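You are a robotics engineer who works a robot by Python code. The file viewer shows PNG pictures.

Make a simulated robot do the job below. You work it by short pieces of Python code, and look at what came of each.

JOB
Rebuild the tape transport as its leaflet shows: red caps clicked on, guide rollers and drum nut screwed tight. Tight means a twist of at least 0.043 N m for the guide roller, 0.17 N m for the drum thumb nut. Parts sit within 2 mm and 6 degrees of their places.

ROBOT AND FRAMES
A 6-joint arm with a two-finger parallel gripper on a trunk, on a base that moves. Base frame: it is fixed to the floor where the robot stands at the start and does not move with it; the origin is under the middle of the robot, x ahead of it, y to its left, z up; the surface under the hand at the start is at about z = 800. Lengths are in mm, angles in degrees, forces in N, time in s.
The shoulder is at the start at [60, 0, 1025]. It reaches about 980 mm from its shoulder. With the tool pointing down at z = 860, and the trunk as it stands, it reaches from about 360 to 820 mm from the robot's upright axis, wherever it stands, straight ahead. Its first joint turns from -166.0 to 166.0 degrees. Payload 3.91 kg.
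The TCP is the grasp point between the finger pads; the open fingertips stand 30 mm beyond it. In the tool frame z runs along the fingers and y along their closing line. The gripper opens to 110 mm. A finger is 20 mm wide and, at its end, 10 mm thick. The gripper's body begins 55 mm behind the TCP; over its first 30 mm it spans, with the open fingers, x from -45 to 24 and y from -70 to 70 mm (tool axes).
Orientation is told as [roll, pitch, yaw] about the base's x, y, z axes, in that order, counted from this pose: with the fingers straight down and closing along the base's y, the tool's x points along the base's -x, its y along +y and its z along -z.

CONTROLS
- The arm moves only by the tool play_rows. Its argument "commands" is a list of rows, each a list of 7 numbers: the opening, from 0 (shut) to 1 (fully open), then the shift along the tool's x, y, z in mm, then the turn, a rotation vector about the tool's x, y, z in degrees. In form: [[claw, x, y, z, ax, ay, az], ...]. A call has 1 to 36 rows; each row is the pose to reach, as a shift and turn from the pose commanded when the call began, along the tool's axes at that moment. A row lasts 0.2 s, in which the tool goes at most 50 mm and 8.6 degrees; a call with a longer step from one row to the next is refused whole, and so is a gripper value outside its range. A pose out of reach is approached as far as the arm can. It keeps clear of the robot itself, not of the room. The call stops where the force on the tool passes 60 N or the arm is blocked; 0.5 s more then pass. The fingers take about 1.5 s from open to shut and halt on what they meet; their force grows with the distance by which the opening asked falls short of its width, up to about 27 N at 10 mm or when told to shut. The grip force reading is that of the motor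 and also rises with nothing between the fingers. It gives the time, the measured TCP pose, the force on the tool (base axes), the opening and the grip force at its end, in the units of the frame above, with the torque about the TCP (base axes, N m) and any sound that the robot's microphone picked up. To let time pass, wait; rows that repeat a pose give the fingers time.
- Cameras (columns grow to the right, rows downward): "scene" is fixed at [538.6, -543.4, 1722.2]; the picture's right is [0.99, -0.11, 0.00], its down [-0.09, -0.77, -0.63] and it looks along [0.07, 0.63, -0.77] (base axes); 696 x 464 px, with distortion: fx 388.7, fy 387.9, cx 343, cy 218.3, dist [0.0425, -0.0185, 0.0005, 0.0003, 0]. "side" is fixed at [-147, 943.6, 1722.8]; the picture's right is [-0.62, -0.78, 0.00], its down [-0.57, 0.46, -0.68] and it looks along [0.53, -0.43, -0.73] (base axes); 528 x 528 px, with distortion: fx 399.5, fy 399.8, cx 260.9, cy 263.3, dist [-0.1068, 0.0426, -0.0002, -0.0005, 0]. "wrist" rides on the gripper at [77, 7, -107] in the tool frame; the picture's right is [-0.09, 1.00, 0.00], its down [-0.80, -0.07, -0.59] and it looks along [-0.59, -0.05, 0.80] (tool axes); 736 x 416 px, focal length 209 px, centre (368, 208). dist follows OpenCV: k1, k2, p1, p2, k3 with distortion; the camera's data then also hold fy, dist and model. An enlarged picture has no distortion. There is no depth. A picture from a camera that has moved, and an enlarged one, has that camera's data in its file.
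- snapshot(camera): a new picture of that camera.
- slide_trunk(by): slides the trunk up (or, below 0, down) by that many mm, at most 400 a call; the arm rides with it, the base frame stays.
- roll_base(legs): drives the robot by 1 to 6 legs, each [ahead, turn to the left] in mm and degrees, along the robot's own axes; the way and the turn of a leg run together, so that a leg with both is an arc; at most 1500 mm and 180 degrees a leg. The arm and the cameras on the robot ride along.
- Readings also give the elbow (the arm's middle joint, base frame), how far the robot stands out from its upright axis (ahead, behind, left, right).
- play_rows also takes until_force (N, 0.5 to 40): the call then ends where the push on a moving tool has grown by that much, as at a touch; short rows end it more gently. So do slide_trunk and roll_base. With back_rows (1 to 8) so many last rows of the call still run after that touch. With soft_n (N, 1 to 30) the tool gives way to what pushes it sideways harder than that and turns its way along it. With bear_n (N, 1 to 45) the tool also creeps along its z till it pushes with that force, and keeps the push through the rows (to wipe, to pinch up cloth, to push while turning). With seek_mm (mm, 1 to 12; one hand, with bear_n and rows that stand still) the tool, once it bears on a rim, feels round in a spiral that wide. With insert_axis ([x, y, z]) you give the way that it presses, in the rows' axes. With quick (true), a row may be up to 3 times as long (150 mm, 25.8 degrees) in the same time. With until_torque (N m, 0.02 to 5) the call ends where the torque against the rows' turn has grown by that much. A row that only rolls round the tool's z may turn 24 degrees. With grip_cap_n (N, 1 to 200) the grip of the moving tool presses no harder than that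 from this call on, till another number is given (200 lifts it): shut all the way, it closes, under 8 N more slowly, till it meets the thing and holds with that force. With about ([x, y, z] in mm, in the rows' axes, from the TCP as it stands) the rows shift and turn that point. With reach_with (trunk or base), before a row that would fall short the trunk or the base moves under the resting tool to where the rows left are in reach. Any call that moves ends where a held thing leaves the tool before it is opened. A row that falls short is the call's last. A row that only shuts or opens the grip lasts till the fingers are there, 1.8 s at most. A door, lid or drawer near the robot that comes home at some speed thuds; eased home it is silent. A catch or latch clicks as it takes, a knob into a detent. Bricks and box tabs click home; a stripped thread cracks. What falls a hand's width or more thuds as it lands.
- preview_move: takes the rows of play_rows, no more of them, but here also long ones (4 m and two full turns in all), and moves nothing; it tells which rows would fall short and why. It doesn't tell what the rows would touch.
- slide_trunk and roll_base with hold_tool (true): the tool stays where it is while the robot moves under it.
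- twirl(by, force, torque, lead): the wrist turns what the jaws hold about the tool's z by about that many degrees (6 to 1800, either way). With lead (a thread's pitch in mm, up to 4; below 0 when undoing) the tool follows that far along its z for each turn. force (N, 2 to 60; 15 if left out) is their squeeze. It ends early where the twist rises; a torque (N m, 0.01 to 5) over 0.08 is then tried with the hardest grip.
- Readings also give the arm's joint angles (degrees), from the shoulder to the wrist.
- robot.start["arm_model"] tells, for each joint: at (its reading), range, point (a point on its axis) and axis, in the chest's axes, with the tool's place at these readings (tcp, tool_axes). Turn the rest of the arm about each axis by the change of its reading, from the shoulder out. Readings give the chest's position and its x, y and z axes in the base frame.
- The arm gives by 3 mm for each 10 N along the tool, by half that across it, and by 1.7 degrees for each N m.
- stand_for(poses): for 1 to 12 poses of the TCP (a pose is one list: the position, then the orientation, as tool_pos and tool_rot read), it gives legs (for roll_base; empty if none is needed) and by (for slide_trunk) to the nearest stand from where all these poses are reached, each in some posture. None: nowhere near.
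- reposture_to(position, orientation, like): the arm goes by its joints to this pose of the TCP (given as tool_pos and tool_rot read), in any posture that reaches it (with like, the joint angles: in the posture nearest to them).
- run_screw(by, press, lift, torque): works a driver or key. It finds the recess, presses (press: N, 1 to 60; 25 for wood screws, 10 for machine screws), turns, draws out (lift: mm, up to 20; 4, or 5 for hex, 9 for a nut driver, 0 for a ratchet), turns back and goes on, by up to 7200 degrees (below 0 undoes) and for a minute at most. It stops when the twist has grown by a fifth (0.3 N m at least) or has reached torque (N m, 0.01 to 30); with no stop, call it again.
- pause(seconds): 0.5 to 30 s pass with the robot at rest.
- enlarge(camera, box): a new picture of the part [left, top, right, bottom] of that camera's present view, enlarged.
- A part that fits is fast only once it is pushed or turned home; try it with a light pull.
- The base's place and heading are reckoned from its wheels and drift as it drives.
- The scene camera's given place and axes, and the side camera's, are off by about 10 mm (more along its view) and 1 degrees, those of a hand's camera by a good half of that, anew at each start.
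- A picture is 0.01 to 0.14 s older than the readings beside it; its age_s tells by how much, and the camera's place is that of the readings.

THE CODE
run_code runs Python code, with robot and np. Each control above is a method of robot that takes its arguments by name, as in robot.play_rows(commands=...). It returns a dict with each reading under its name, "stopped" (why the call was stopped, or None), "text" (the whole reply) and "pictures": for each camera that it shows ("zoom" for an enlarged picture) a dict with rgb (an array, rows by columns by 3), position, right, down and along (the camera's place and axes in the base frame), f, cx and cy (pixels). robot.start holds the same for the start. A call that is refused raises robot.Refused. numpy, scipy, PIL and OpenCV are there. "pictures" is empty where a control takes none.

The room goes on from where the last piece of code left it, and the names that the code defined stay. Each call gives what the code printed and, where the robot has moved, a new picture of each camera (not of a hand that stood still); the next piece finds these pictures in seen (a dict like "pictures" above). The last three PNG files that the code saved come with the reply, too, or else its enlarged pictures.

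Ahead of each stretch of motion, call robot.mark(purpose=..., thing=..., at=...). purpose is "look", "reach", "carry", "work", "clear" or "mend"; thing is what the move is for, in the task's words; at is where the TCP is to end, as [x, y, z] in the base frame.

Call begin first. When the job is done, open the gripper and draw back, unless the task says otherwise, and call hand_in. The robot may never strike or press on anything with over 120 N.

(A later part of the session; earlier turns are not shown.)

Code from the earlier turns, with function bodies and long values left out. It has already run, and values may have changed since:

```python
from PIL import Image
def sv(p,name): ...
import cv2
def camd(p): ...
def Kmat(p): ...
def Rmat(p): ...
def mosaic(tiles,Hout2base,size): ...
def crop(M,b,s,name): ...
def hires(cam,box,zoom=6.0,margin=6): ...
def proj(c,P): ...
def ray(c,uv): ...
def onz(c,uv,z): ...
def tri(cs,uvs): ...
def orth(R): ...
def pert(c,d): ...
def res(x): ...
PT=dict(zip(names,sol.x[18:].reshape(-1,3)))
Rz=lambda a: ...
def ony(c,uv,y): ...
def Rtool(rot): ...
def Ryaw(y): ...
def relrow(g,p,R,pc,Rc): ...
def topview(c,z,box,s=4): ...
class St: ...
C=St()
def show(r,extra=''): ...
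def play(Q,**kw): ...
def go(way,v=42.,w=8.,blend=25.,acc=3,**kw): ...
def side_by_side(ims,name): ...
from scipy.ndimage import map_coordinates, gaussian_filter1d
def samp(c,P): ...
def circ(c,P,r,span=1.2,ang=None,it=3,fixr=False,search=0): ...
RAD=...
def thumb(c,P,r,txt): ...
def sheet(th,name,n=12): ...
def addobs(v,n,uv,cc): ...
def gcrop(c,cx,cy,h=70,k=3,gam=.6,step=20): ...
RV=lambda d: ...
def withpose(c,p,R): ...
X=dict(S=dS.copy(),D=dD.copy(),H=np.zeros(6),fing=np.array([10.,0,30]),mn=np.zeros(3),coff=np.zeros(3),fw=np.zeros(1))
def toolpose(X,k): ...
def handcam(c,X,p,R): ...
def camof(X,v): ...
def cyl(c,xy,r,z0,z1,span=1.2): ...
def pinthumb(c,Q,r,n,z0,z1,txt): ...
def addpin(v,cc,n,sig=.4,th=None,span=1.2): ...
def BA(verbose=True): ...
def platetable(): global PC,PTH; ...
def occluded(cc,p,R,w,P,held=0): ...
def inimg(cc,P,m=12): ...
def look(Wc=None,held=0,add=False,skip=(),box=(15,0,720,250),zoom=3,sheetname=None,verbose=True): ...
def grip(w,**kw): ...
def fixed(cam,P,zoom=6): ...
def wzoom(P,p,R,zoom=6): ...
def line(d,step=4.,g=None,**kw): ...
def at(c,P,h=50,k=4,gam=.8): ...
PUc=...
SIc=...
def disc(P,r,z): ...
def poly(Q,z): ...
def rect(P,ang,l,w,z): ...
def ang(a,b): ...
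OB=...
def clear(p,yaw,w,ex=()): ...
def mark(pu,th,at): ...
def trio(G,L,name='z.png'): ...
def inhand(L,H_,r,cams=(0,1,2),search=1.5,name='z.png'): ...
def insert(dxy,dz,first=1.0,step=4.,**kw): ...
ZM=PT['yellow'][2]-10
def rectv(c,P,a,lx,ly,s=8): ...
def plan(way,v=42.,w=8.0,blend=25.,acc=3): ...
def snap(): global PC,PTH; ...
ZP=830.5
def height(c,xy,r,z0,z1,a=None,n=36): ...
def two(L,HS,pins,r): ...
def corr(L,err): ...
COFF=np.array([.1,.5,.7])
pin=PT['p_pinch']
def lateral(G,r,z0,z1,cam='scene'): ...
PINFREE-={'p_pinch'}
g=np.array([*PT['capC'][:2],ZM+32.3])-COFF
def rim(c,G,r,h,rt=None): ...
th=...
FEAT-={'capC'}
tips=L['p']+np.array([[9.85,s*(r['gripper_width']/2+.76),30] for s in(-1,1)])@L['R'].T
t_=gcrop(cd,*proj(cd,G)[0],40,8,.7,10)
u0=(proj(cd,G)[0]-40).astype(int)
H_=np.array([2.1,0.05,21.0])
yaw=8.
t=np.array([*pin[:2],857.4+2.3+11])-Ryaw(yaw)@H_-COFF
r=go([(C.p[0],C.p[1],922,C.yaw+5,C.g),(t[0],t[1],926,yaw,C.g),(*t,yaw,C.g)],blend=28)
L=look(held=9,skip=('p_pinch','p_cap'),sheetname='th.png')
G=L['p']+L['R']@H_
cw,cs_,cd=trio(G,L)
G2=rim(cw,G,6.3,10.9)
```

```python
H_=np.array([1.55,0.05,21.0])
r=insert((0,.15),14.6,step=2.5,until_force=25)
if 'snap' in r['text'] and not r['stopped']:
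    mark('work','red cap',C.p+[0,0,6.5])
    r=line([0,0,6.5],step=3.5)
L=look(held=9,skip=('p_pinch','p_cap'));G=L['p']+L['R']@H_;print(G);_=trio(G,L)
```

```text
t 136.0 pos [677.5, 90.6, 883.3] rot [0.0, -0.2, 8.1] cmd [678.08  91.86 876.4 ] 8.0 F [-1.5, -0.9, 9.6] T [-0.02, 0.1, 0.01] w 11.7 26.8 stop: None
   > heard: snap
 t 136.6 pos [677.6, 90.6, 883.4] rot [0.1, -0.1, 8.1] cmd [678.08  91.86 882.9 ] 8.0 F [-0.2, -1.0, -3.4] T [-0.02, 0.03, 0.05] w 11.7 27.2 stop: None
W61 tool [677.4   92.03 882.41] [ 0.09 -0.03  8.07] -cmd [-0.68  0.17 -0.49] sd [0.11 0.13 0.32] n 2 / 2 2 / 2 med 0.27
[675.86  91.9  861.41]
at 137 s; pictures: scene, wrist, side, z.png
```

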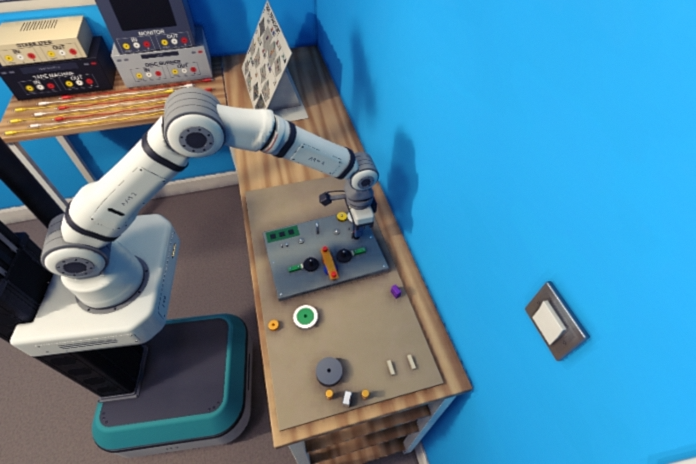

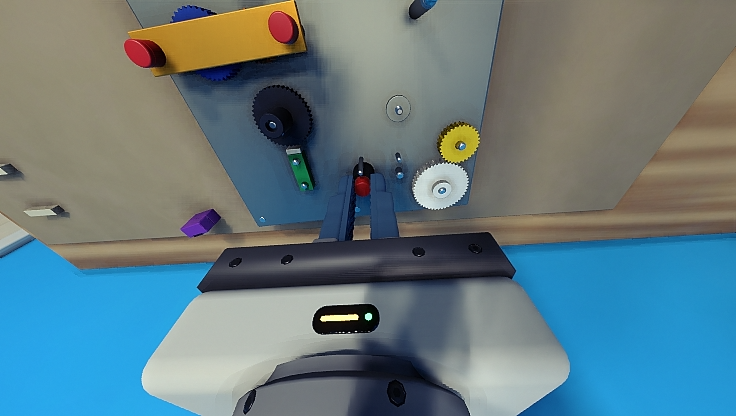

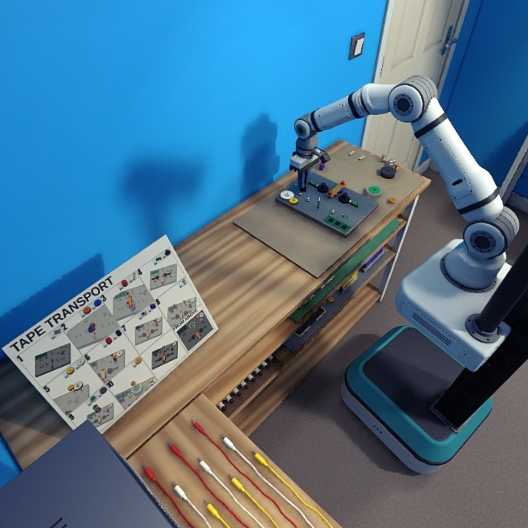

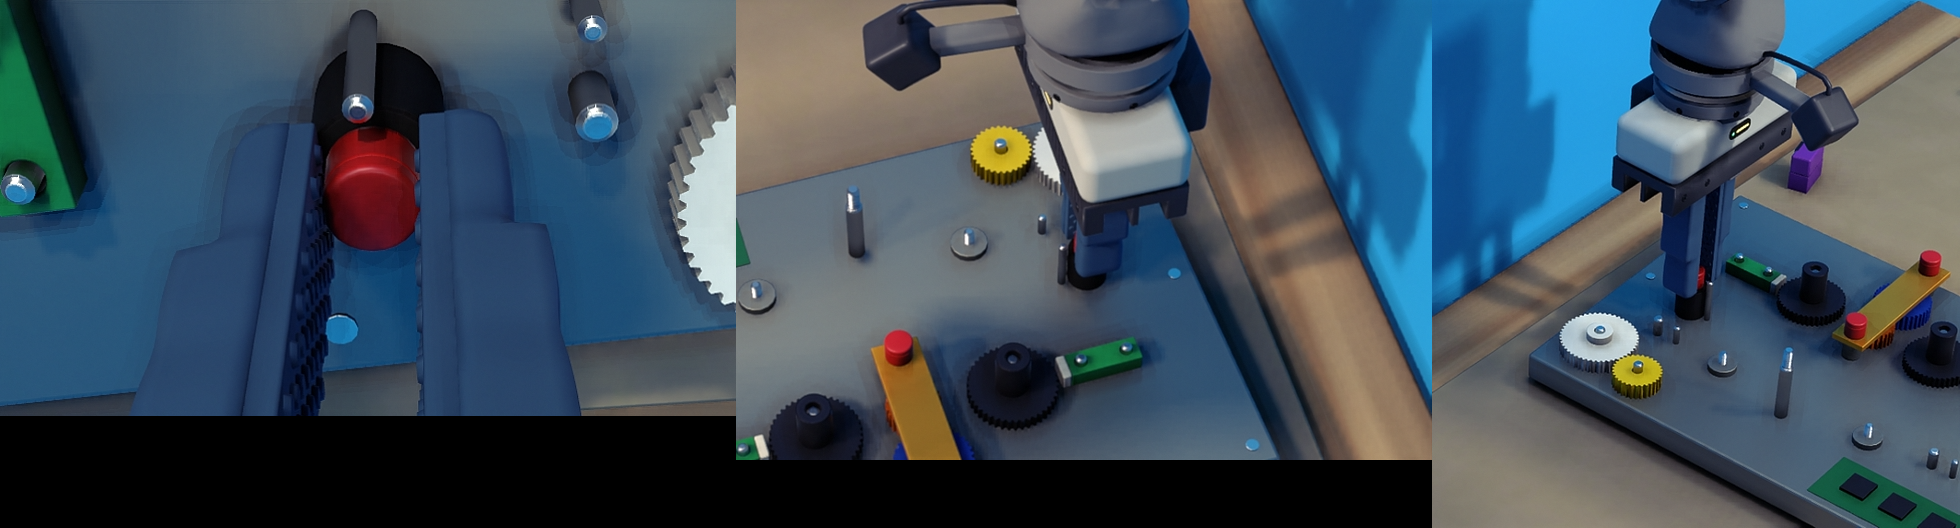

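```python
OB['cap3']=disc(pin,6.5,861.5)
sc=SIc.mean(0);d=SIc[0]-SIc[3]+SIc[1]-SIc[2];ya=np.degrees(np.arctan2(d[1],d[0]))-90
ma=(PT['p_a1']+PT['p_a2'])/2
print(sc,ya,clear([*sc[:2],ZM+43],ya,36,['silver']),clear([*ma[:2],ZP+43],PTH-90,34))
mark('clear','red cap',[C.p[0],C.p[1],920])
r=grip(21)
g=np.array([*sc[:2],ZM+43])-COFF
mark('reach','silver head',g)
r=go([(C.p[0],C.p[1],930,C.yaw,22),(g[0],g[1],920,ya,36),(*g,ya,36)],blend=22)
L=look(sheetname='th.png')
cw,cs_,cd=trio(sc,L)
Image.fromarray(np.hstack([rectv(cw,[*L['p'][:2],z],C.yaw+90,20,20,12) for z in(834.4,808.4)])).save('f.png')
```

```text
[ 596.28 -325.84  833.58] -20.041625228204012 [(15.9, 'ldrum'), (18.5, 'gB'), (25.8, 'gA')] [(14.8, 'pinch'), (17.0, 'whiteh'), (17.7, 'cap3')]
 t 137.2 pos [678.2, 92.0, 884.1] rot [0.1, -0.1, 8.1] cmd [678.08  91.86 882.9 ] 8.0 F [0.4, 0.1, -0.7] T [-0.01, -0.01, 0.02] w 21.1 0.0 stop: None
   > mean force: [-0.61, 0.23, -2.15]
 t 141.1 pos [597.3, -326.4, 851.4] rot [0.0, -0.1, -20.1] cmd [ 596.18 -326.34  850.72] -20.0 F [0.1, 0.4, -0.6] T [0.0, 0.02, -0.04] w 34.8 0.1 stop: None
W62 tool [ 596.74 -325.57  851.06] [  0.05  -0.03 -20.18] -cmd [0.56 0.77 0.34] sd [0.18 0.11 0.46] n 2 / 2 0 / 0 med 0.48
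at 141 s; pictures: scene, wrist, side, th.png, z.png, f.png
```

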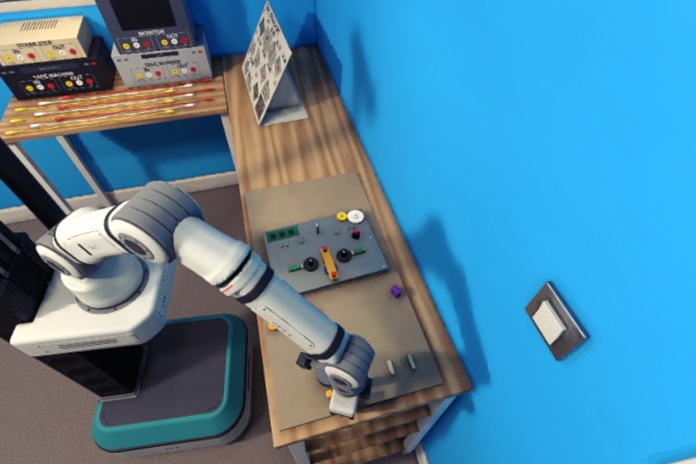

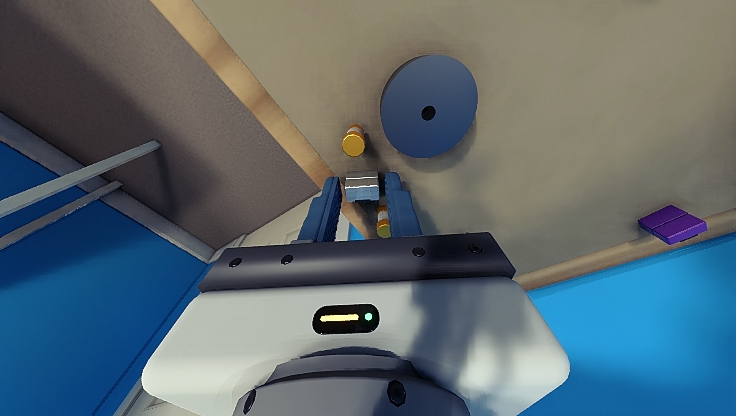

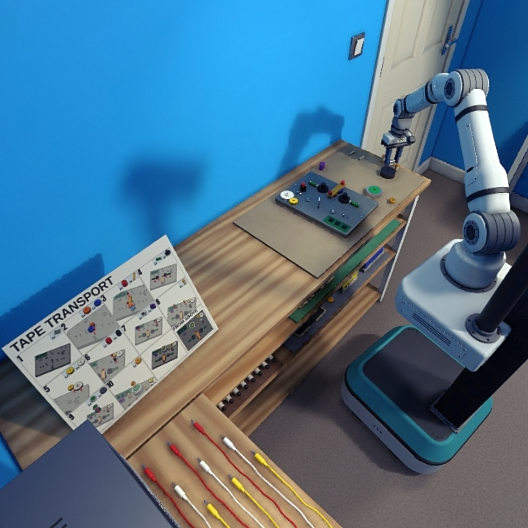

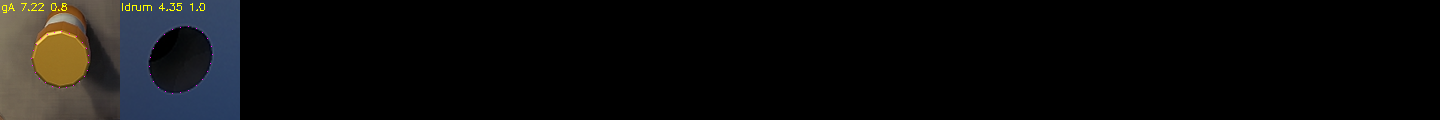

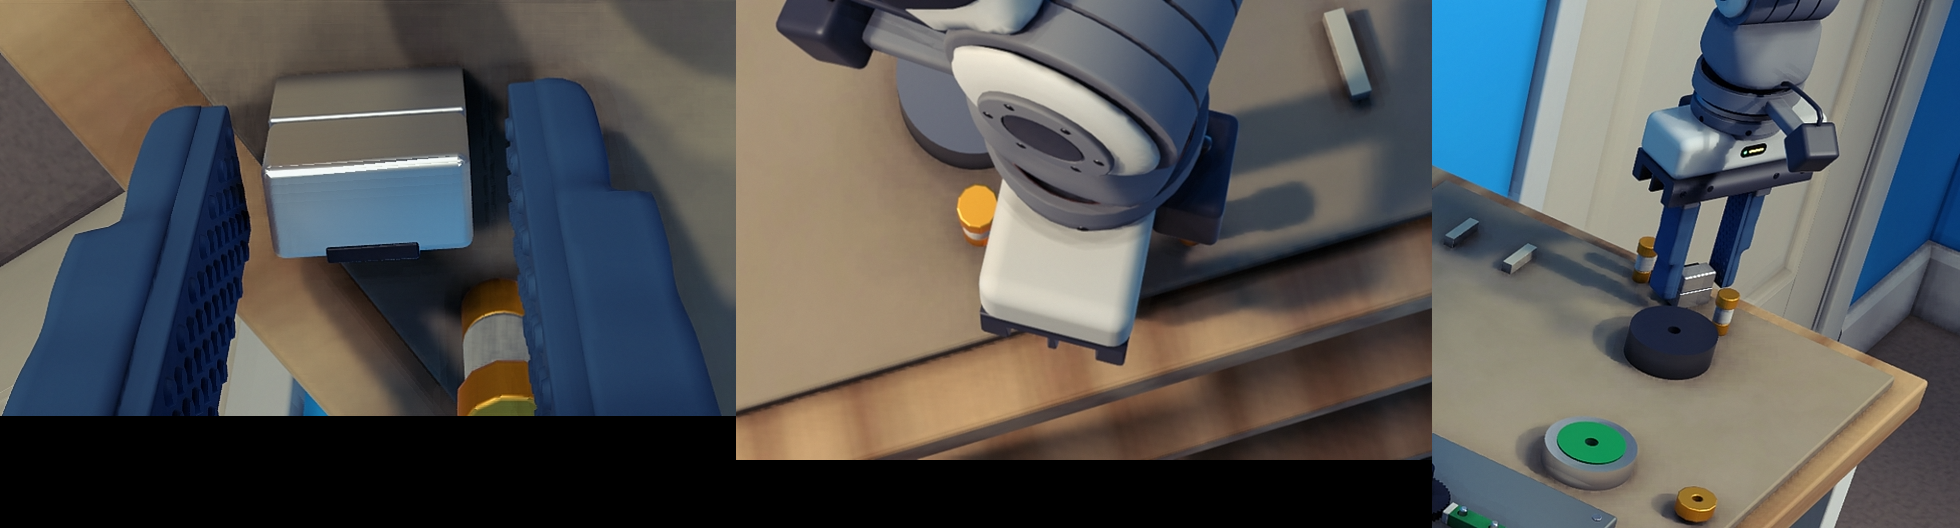

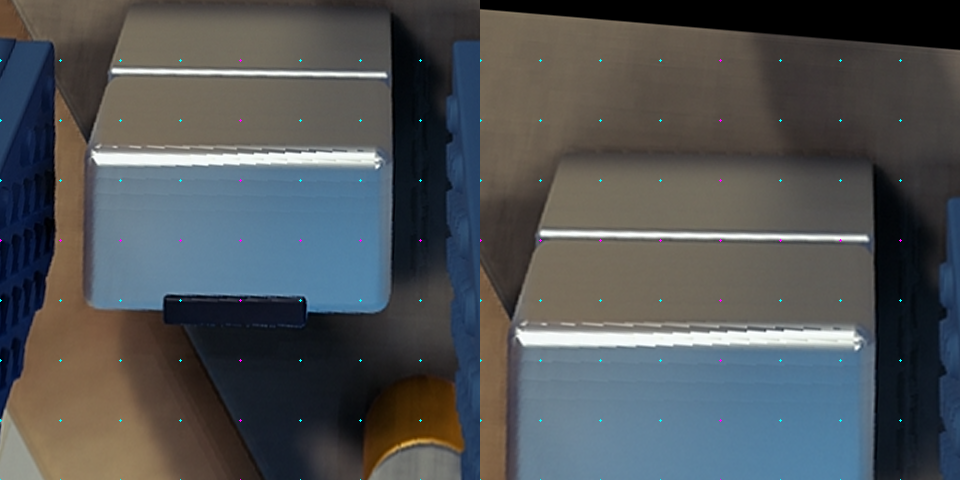

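```python
def boxx(c,p,R,ztop,h=26.,half=7.,x0=0.):
    out=[]
    for z,xe,ys in((ztop,x0-half+.5,[(-11,-7.5),(7.5,11)]),(ztop+h,x0+half-.5,[(-11,-4),(4,11)])):
        for a,b in ys:
            t=np.arange(xe-2,xe+2,.03);yy=np.linspace(a,b,20)
            P=np.stack([t[None]+0*yy[:,None],yy[:,None]+0*t[None],z+0*yy[:,None]+0*t[None]],2)@R.T+p
            I=samp(c,P);g=np.linalg.norm(gaussian_filter1d(np.sqrt(I+8).mean(0),4,axis=0,order=1,mode='nearest'),axis=1)
            out.append(t[g.argmax()])
    out=np.array(out);print('  edges far',out[:2],'near',out[2:],'centre',out.mean().round(2));return out
e=boxx(cw,L['p'],L['R'],L['p'][2]-834.4,x0=.5)
r=grip(15)
OB.pop('silver')
L=look(held=14);zt=L['p'][2]-834.4;cw=wzoom(sc,L['p'],L['R']);e=boxx(cw,L['p'],L['R'],zt,x0=.5);print(zt)
H_=np.array([.4,0,zt]);yaw=PTH-90
mark('carry','silver head',[ma[0],ma[1],873])
t=np.array([*ma[:2],ZP+11.5+2.3+26])-Ryaw(yaw)@H_-COFF
r=go([(C.p[0],C.p[1],935,C.yaw-3,C.g),(t[0],t[1],940,yaw,C.g),(*t,yaw,C.g)],blend=22)
L=look(held=16,skip=('p_a1','p_a2','p_cap'),sheetname='th.png')
G=L['p']+L['R']@H_;cw,cs_,cd=trio(G,L)
e=boxx(cw,L['p'],L['R'],zt,x0=.4);print(G,ma)
Image.fromarray(np.hstack([rectv(c,[*L['p'][:2],z],C.yaw+90,20,20,12) for c,z in((cw,G[2]),(cw,G[2]-26),(cs_,G[2]),(cs_,G[2]-26))])).save('f.png')
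```

```text
edges far [-5.84 -6.02] near [6.65 6.53] centre 0.33
 t 141.9 pos [597.5, -326.4, 851.1] rot [0.0, -0.1, -20.1] cmd [ 596.18 -326.34  850.72] -20.0 F [-0.1, 0.5, 0.0] T [-0.03, 0.0, -0.01] w 24.9 27.0 stop: None
   > mean force: [-0.01, -0.26, 0.0]
W63 tool [ 596.87 -325.58  850.69] [  0.04  -0.02 -20.18] -cmd [ 0.69  0.76 -0.03] sd [0.18 0.11 0.45] n 2 / 2 0 / 0 med 0.44
  edges far [-5.81 -5.9 ] near [6.71 6.83] centre 0.46
16.291736863744973
 t 146.0 pos [665.7, 119.6, 886.3] rot [-0.1, 0.2, -79.1] cmd [665.27 120.58 885.89] -79.1 F [0.1, 0.2, -0.6] T [0.01, -0.01, -0.01] w 24.9 27.3 stop: None
W64 tool [664.65 120.32 886.48] [ -0.23  -0.03 -79.21] -cmd [-0.62 -0.26  0.58] sd [0.14 0.23 0.46] n 3 / 3 3 / 3 med 0.41
  edges far [-5.79 -5.97] near [7.27 7.18] centre 0.67
[664.51 120.69 870.18] [665.3  121.47 840.95]
at 146 s; pictures: scene, wrist, side, th.png, z.png, f.png
```

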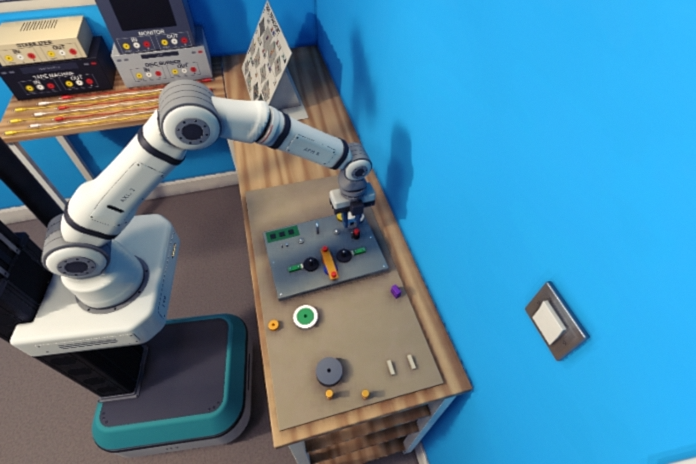

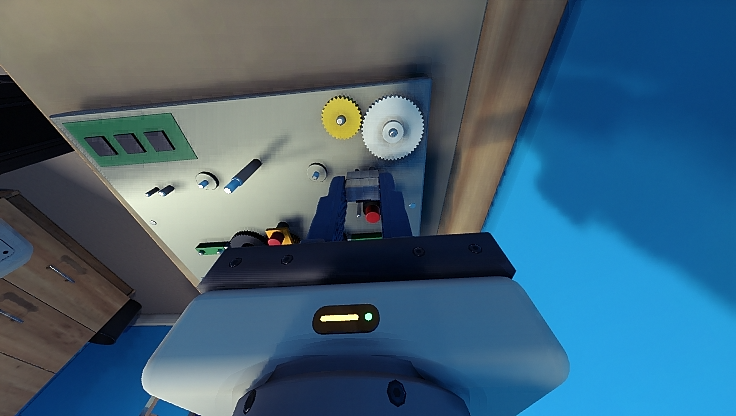

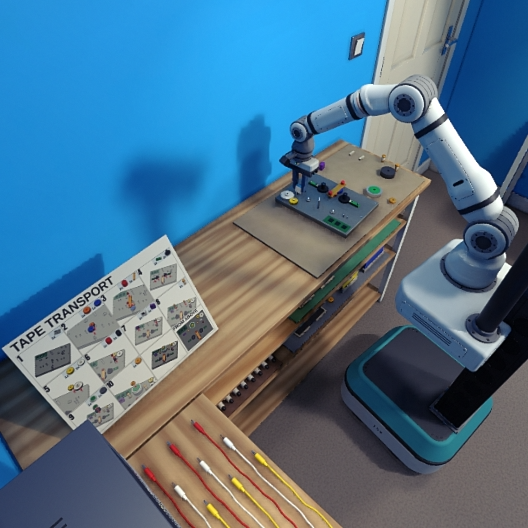

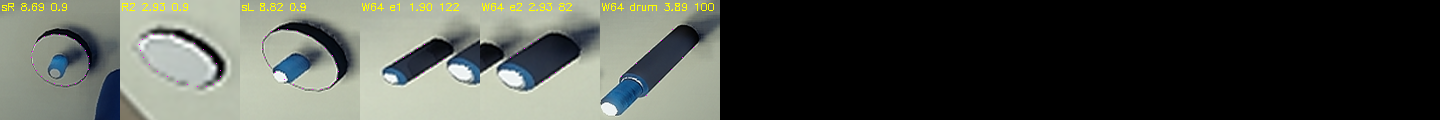

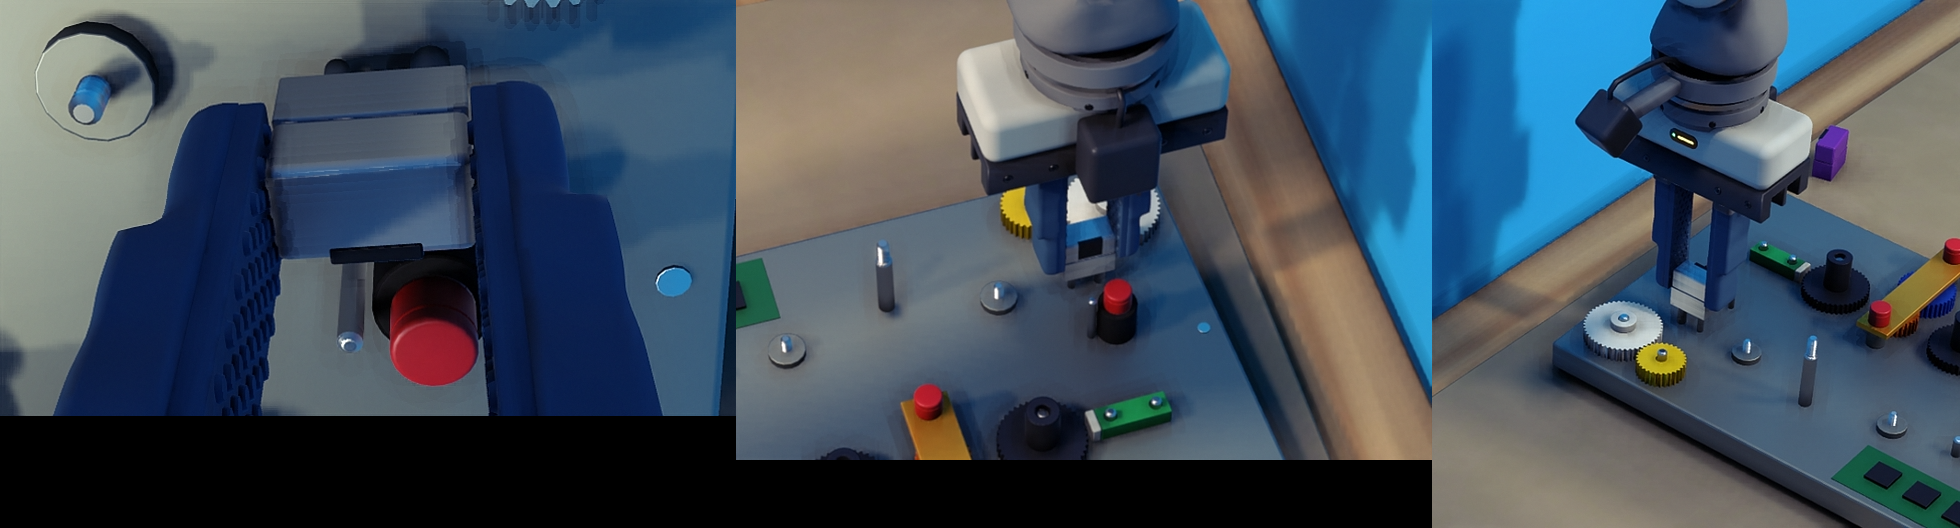

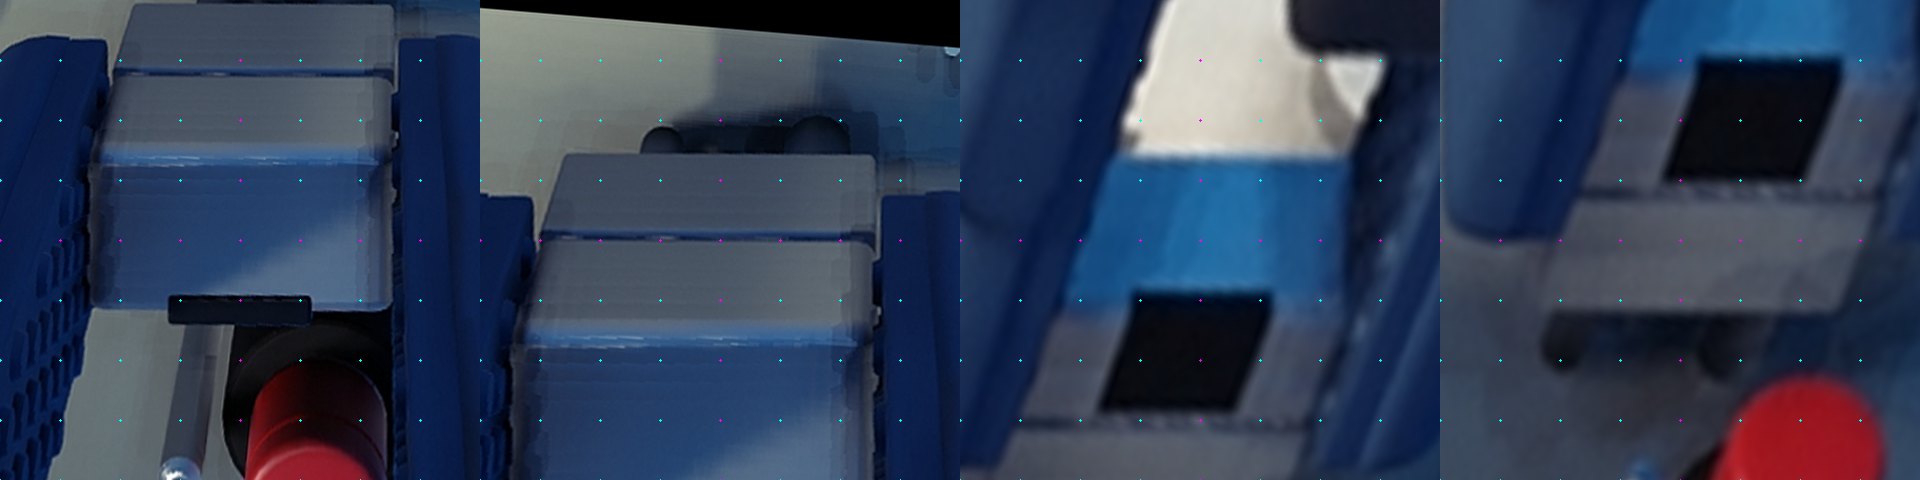

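```python
H_=np.array([.6,.1,zt]);B=L['p']+L['R']@(H_+[0,0,26]);dc=corr(L,B-ma);print(B,dc)
r=insert(dc,B[2]-ZP+.5,until_force=10,step=3.5)
L=look(held=16,skip=('p_a1','p_a2','p_cap'));G=L['p']+L['R']@H_;print(G,ma);_=trio(G,L)
```

```text
[664.48 120.87 844.18] [0.5  0.33]
 t 147.5 pos [665.7, 121.3, 872.8] rot [0.0, 0.1, -79.1] cmd [665.77 120.91 871.71] -79.1 F [0.5, -0.2, 1.7] T [-0.03, 0.0, 0.01] w 24.9 27.5 stop: None
W65 tool [665.12 121.37 872.57] [ -0.11   0.01 -79.15] -cmd [-0.65  0.46  0.86] sd [0.2  0.26 0.47] n 3 / 3 3 / 3 med 0.19
[665.07 121.97 856.28] [665.3  121.47 840.95]
at 148 s; pictures: scene, wrist, side, z.png
```

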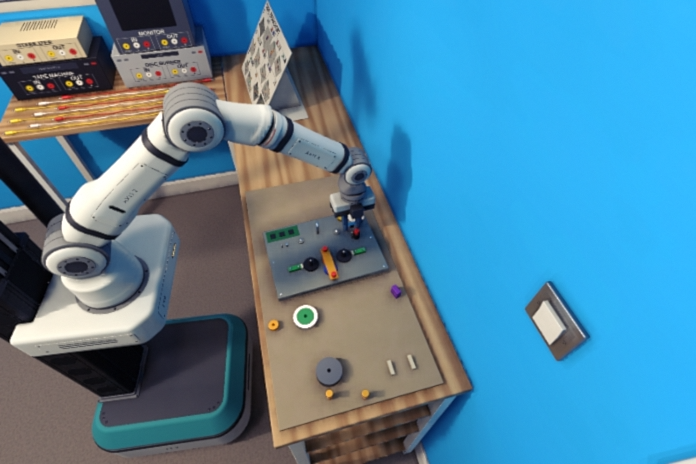

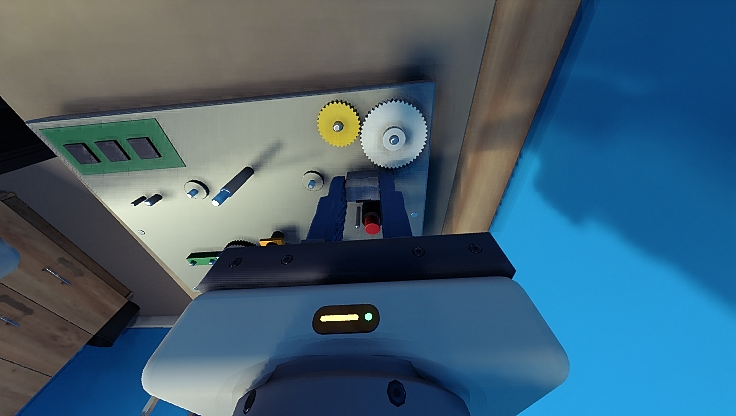

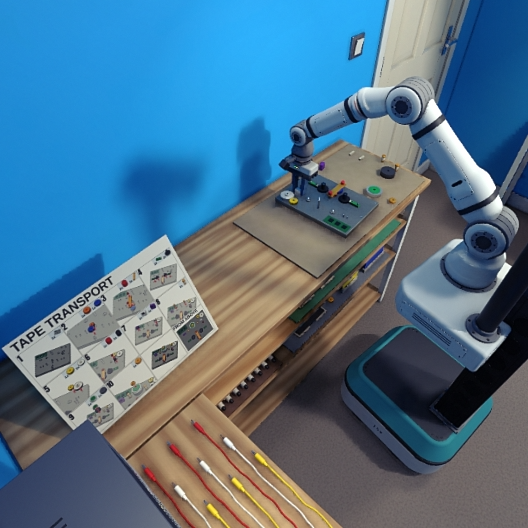

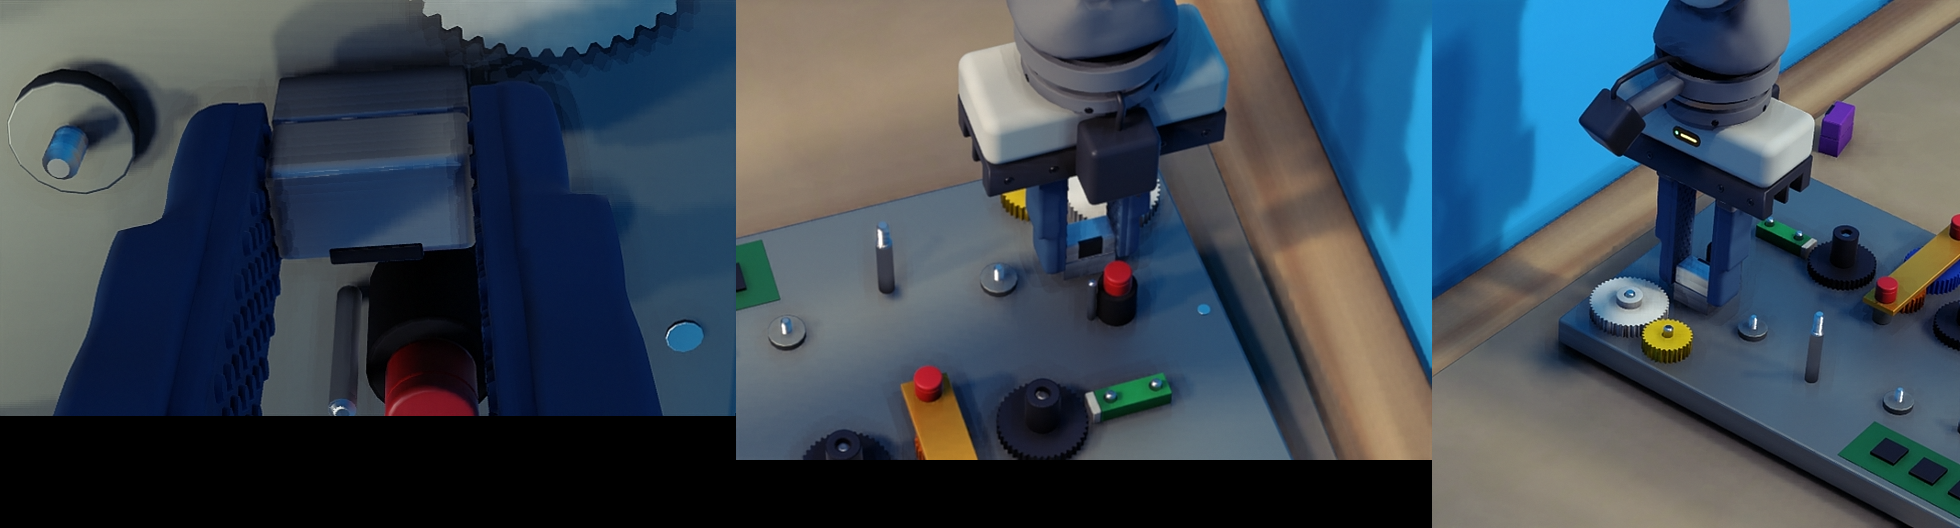

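```python
PINFREE-={'p_a1','p_a2'};OB['silver']=rect(ma,PTH,26,15,ZP+26)
sc=PUc.mean(0);d=PUc[0]-PUc[3]+PUc[1]-PUc[2];ya=np.degrees(np.arctan2(d[1],d[0]))-90
me=(PT['p_e1']+PT['p_e2'])/2
print(sc,ya,clear([*sc[:2],ZM+43],ya,36,['purple']),clear([*me[:2],ZP+43],PTH-90,34))
mark('clear','silver head',[C.p[0],C.p[1],920])
r=grip(34)
g=np.array([*sc[:2],ZM+43])-COFF
mark('reach','purple head',g)
r=go([(C.p[0],C.p[1],930,C.yaw,34),(g[0],g[1],915,ya,36),(*g,ya,36)],blend=22)
L=look(sheetname='th.png')
cw,cs_,cd=trio(sc,L)
Image.fromarray(np.hstack([rectv(cw,[*L['p'][:2],z],C.yaw+90,20,20,12) for z in(834.4,808.4)])).save('f.png')
e=boxx(cw,L['p'],L['R'],L['p'][2]-834.4,x0=.5)
```

```text
[753.41 -85.32 834.03] 23.435682075061166 [(37.0, 'plate'), (101.0, 'bR'), (106.0, 'p_kR1')] [(6.9, 'p_e2'), (63.6, 'p_drum'), (64.1, 'bL')]
 t 148.3 pos [665.9, 121.4, 872.4] rot [-0.1, 0.1, -79.1] cmd [665.77 120.91 871.71] -79.1 F [0.3, -0.7, 1.1] T [0.02, -0.03, -0.03] w 34.1 0.0 stop: None
   > mean force: [0.15, -0.09, 0.29]
 t 152.8 pos [754.6, -84.9, 851.7] rot [0.0, 0.2, 23.5] cmd [753.31 -85.82 850.72] 23.4 F [0.1, 0.6, 0.6] T [-0.01, -0.01, -0.01] w 35.0 0.1 stop: None
W66 tool [754.32 -85.02 851.66] [ 0.13  0.14 23.49] -cmd [1.01 0.79 0.94] sd [0.3  0.37 0.51] n 2 / 2 0 / 0 med 0.2
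  edges far [-5.39 -5.72] near [7.58 7.46] centre 0.98
at 153 s; pictures: scene, wrist, side, th.png, z.png, f.png
```

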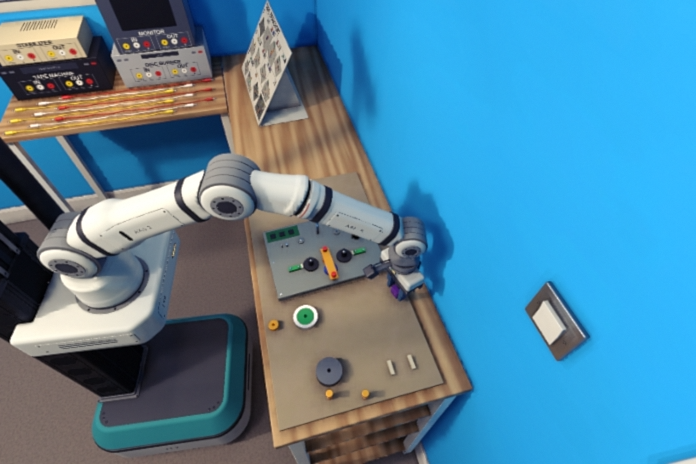

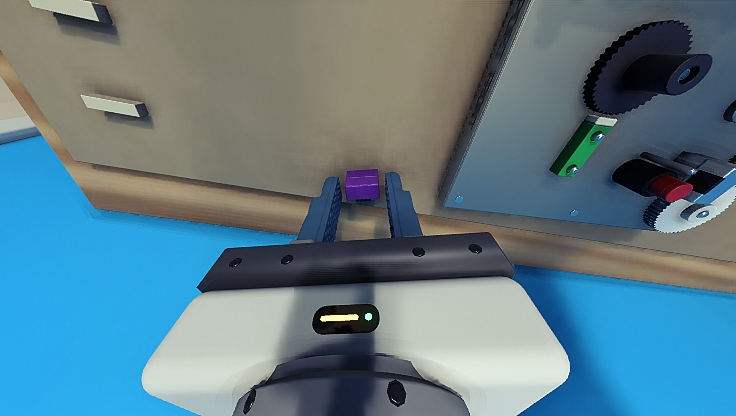

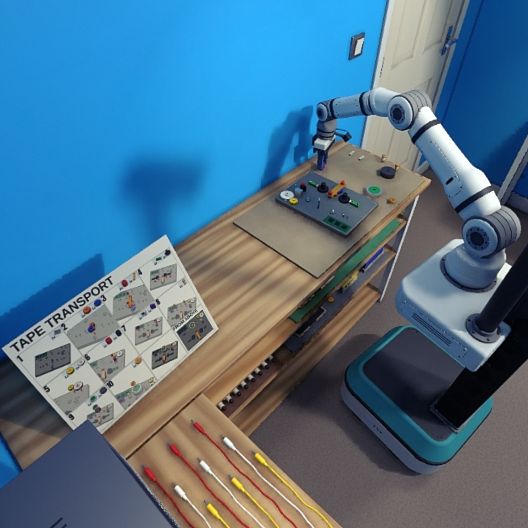

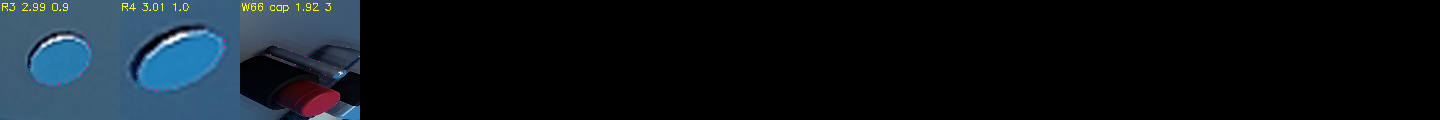

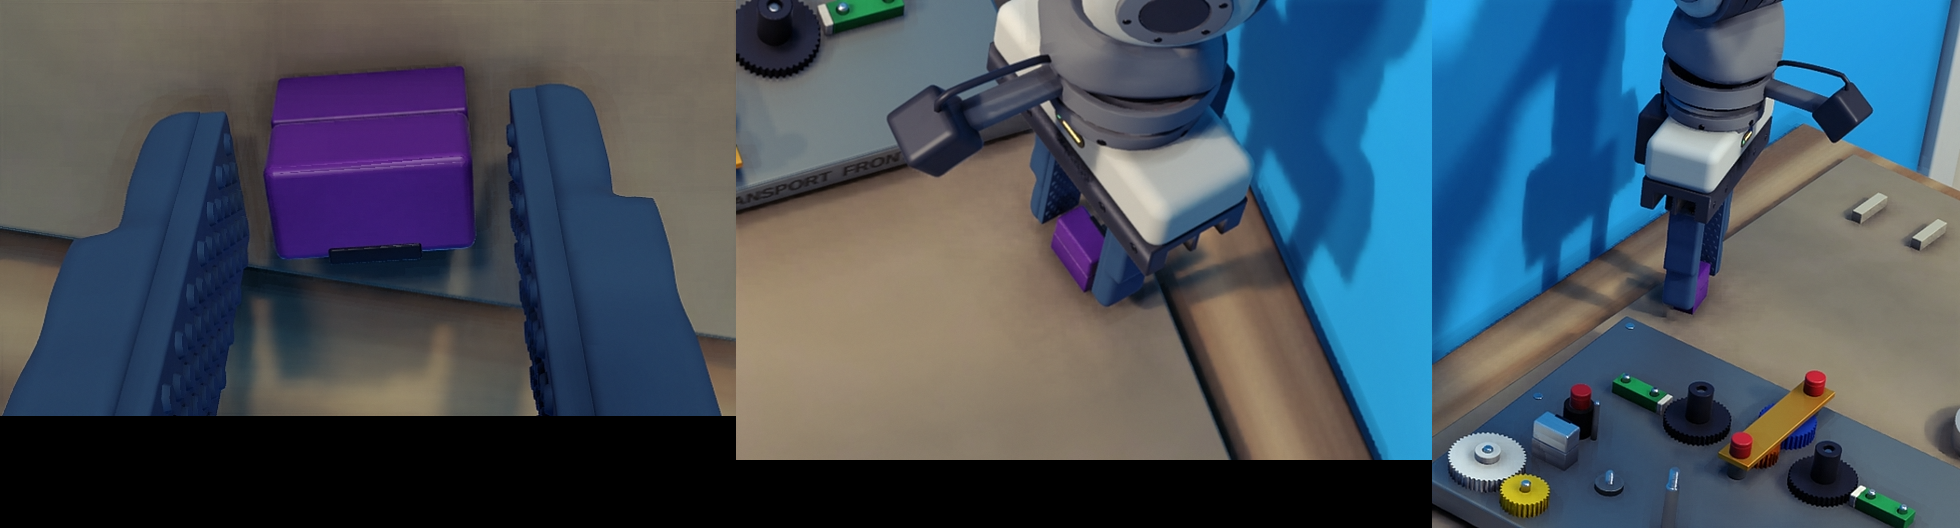

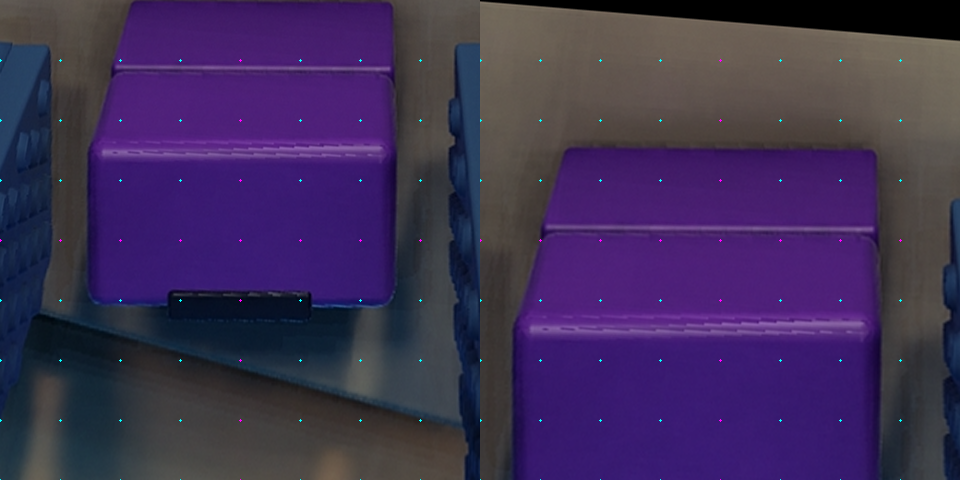

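```python
r=grip(15)
OB.pop('purple')
L=look(held=14);zt=L['p'][2]-834.4;cw=wzoom(sc,L['p'],L['R']);e=boxx(cw,L['p'],L['R'],zt,x0=.9);print(zt)
H_=np.array([e.mean(),0,zt]);yaw=PTH-90
mark('carry','purple head',[me[0],me[1],873])
t=np.array([*me[:2],ZP+11.5+2.3+26])-Ryaw(yaw)@H_-COFF
r=go([(C.p[0],C.p[1],940,C.yaw-3,C.g),(t[0],t[1],940,yaw,C.g),(*t,yaw,C.g)],blend=25)
L=look(held=16,skip=('p_e1','p_e2'),sheetname='th.png')
G=L['p']+L['R']@H_;cw,cs_,cd=trio(G,L)
e=boxx(cw,L['p'],L['R'],zt,x0=H_[0]);e2=boxx(cs_,L['p'],L['R']@np.diag([-1,-1,1]),zt,x0=-H_[0]);print(G,me)
Image.fromarray(np.hstack([rectv(c,[*L['p'][:2],z],C.yaw+90,20,20,12) for c,z in((cw,G[2]),(cw,G[2]-26),(cs_,G[2]),(cs_,G[2]-26))])).save('f.png')
```

```text
t 153.6 pos [754.9, -85.0, 851.5] rot [0.0, 0.2, 23.5] cmd [753.31 -85.82 850.72] 23.4 F [0.5, -0.2, -0.1] T [-0.01, 0.0, 0.02] w 25.2 26.7 stop: None
   > mean force: [0.18, 0.12, 0.07]
W67 tool [754.59 -85.29 851.37] [ 0.13  0.14 23.48] -cmd [1.27 0.53 0.65] sd [0.29 0.36 0.48] n 2 / 2 0 / 0 med 0.21
  edges far [-5.53 -5.56] near [7.62 7.59] centre 1.03
16.970721423442114
 t 158.0 pos [474.2, 80.0, 887.1] rot [0.1, -0.1, -78.7] cmd [474.36  79.98 886.57] -79.1 F [-0.6, -0.6, 0.7] T [0.01, 0.02, -0.01] w 25.4 27.0 stop: None
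W68 tool [473.55  79.38 887.32] [  0.16  -0.17 -78.73] -cmd [-0.81 -0.6   0.75] sd [0.13 0.19 0.43] n 3 / 3 2 / 2 med 0.52
  edges far [-5.43 -5.43] near [7.6  7.54] centre 1.07
  edges far [-7.73 -8.03] near [4.79 4.28] centre -1.67
[473.41  80.35 870.35] [474.27  81.49 841.63]
at 158 s; pictures: scene, wrist, side, th.png, z.png, f.png
```

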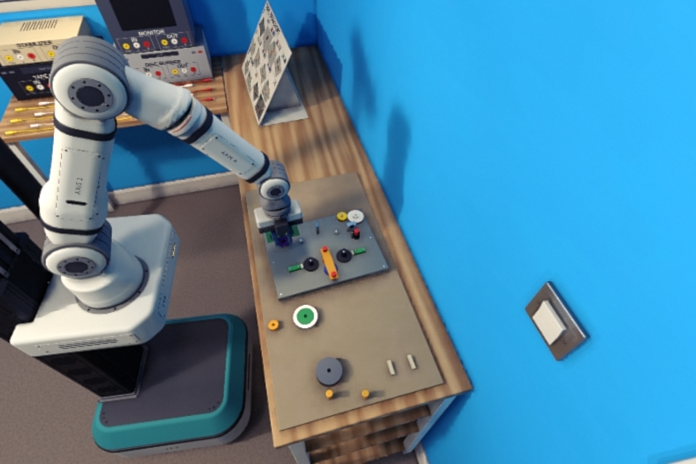

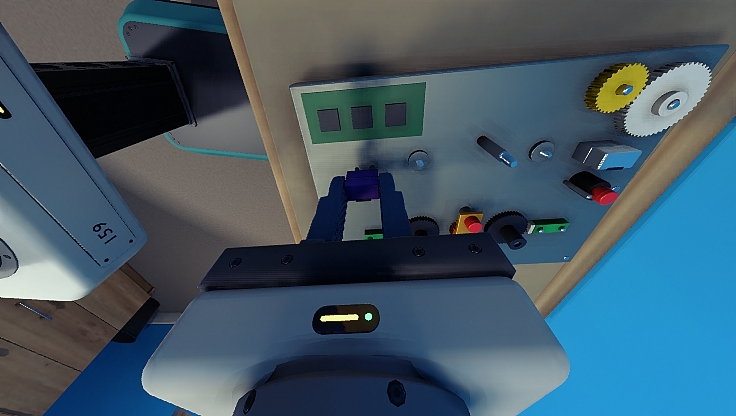

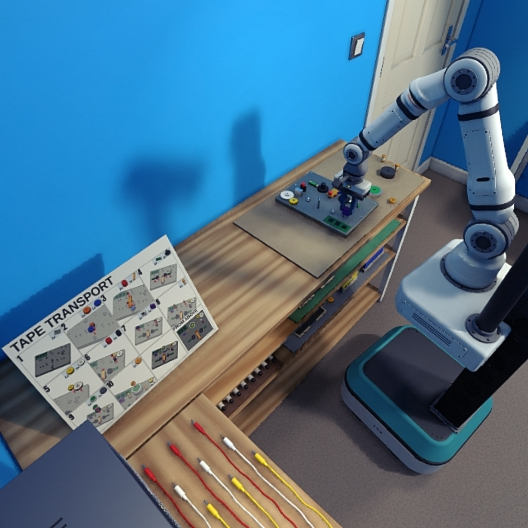

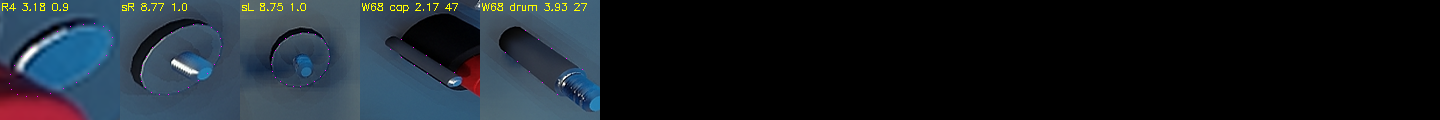

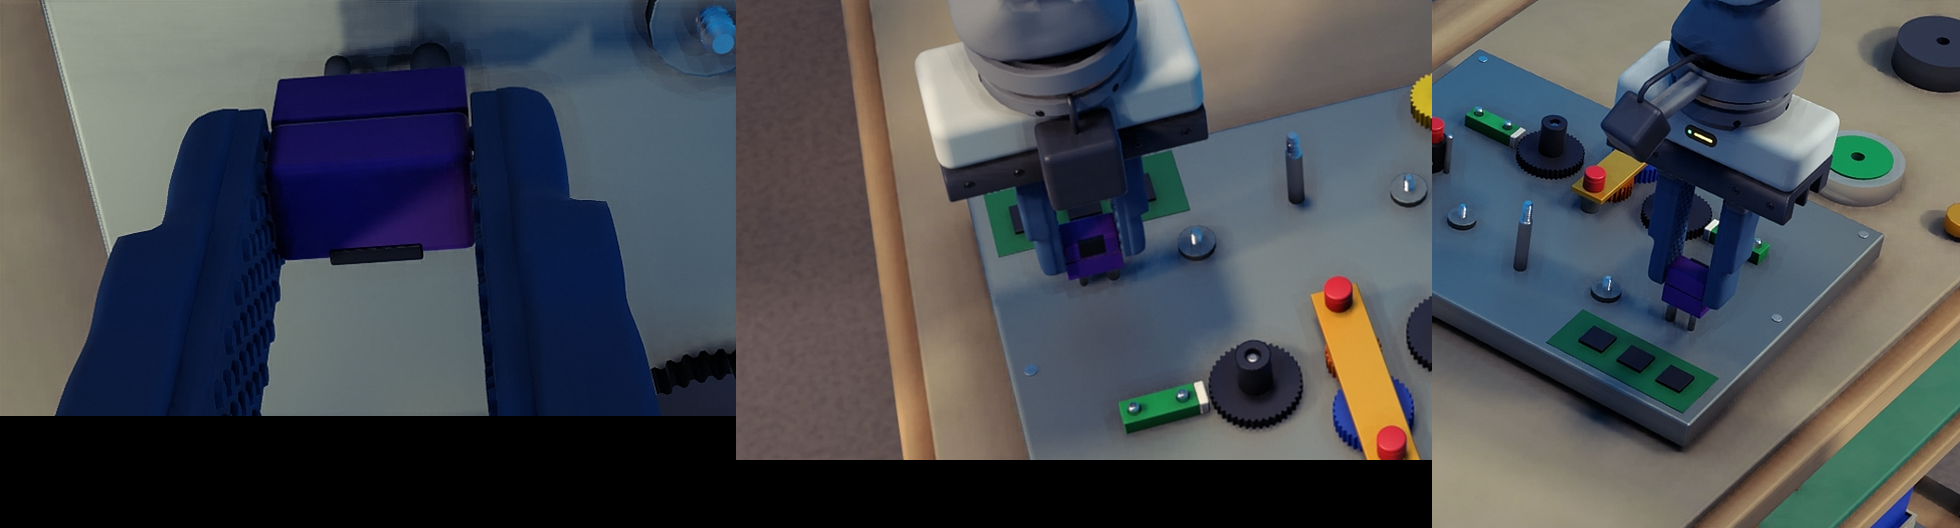

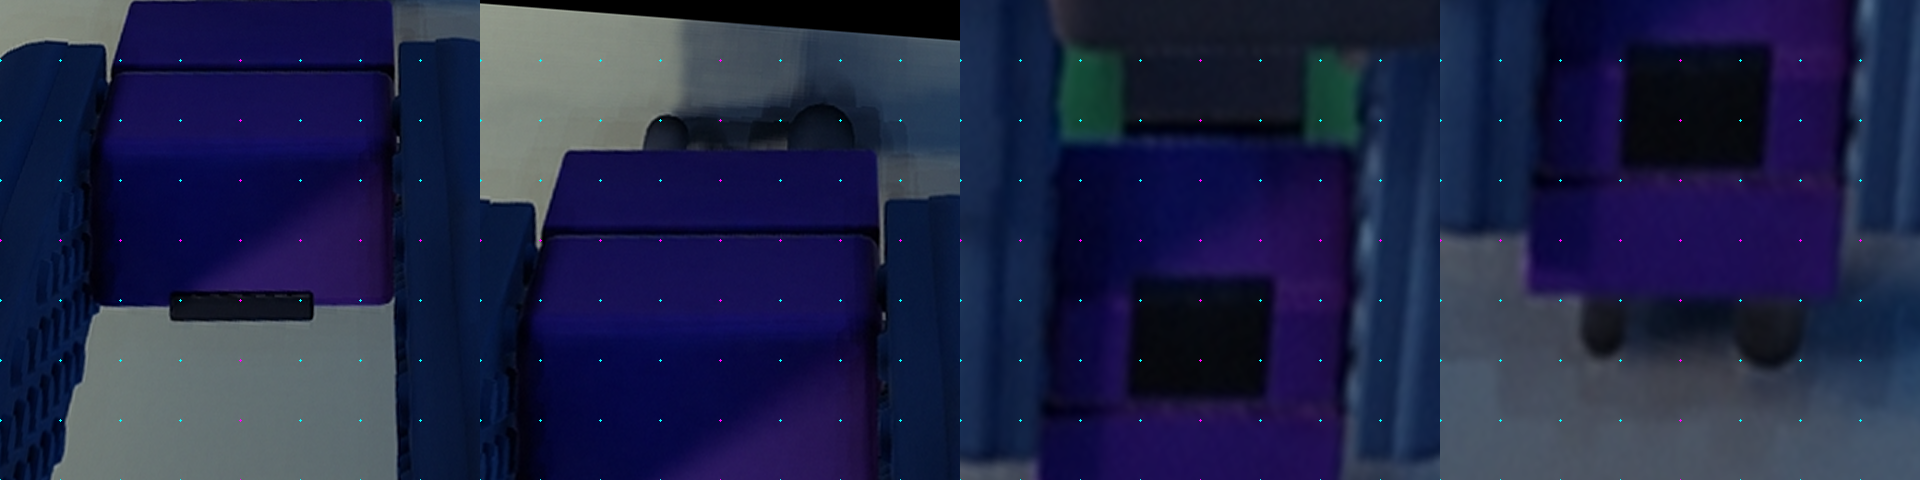

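```python
L=look(L['W'],held=16,skip=('p_e1','p_e2','R4','p_cap'))
cw=wzoom(G,L['p'],L['R'])
for n,rr in(('p_e1',2),('p_e2',3)):
    a0=ang(cw['position'],PT[n]);o=circ(cw,[*PT[n][:2],ZP],rr,ang=a0+180+np.linspace(-85,85,41),fixr=True,span=1);print(n,o[0]-PT[n],o[3])
    a0=ang(cs_['position'],PT[n]);o=circ(cs_,[*PT[n][:2],ZP],rr,ang=a0+180+np.linspace(-85,85,41),fixr=True,span=1);print(n,o[0]-PT[n],o[3])
e=boxx(cw,L['p'],L['R'],zt,x0=H_[0]);e2=boxx(cs_,L['p'],L['R']@np.diag([-1,-1,1]),zt,x0=-H_[0])
B=L['p']+L['R']@[(e.mean()-e2.mean())/2,.1,zt+26];print(B,B-me,corr(L,B-me))
```

```text
W69 tool [473.66  79.43 887.39] [  0.04  -0.1  -78.82] -cmd [-0.7  -0.55  0.82] sd [0.15 0.21 0.37] n 2 / 2 1 / 1 med 0.3
p_e1 [  0.2    0.19 -10.69] 1.0
p_e1 [  0.06   0.48 -10.69] 0.8292682926829268
p_e2 [  0.11   0.16 -11.56] 0.975609756097561
p_e2 [ -0.02   0.37 -11.56] 1.0
  edges far [-5.43 -5.43] near [7.6  7.54] centre 1.07
  edges far [-7.64 -7.88] near [4.91 4.43] centre -1.55
[473.55  80.67 844.42] [-0.71 -0.82  2.79] [0.35 0.42]
at 158 s; pictures: 803_zoom.png
```

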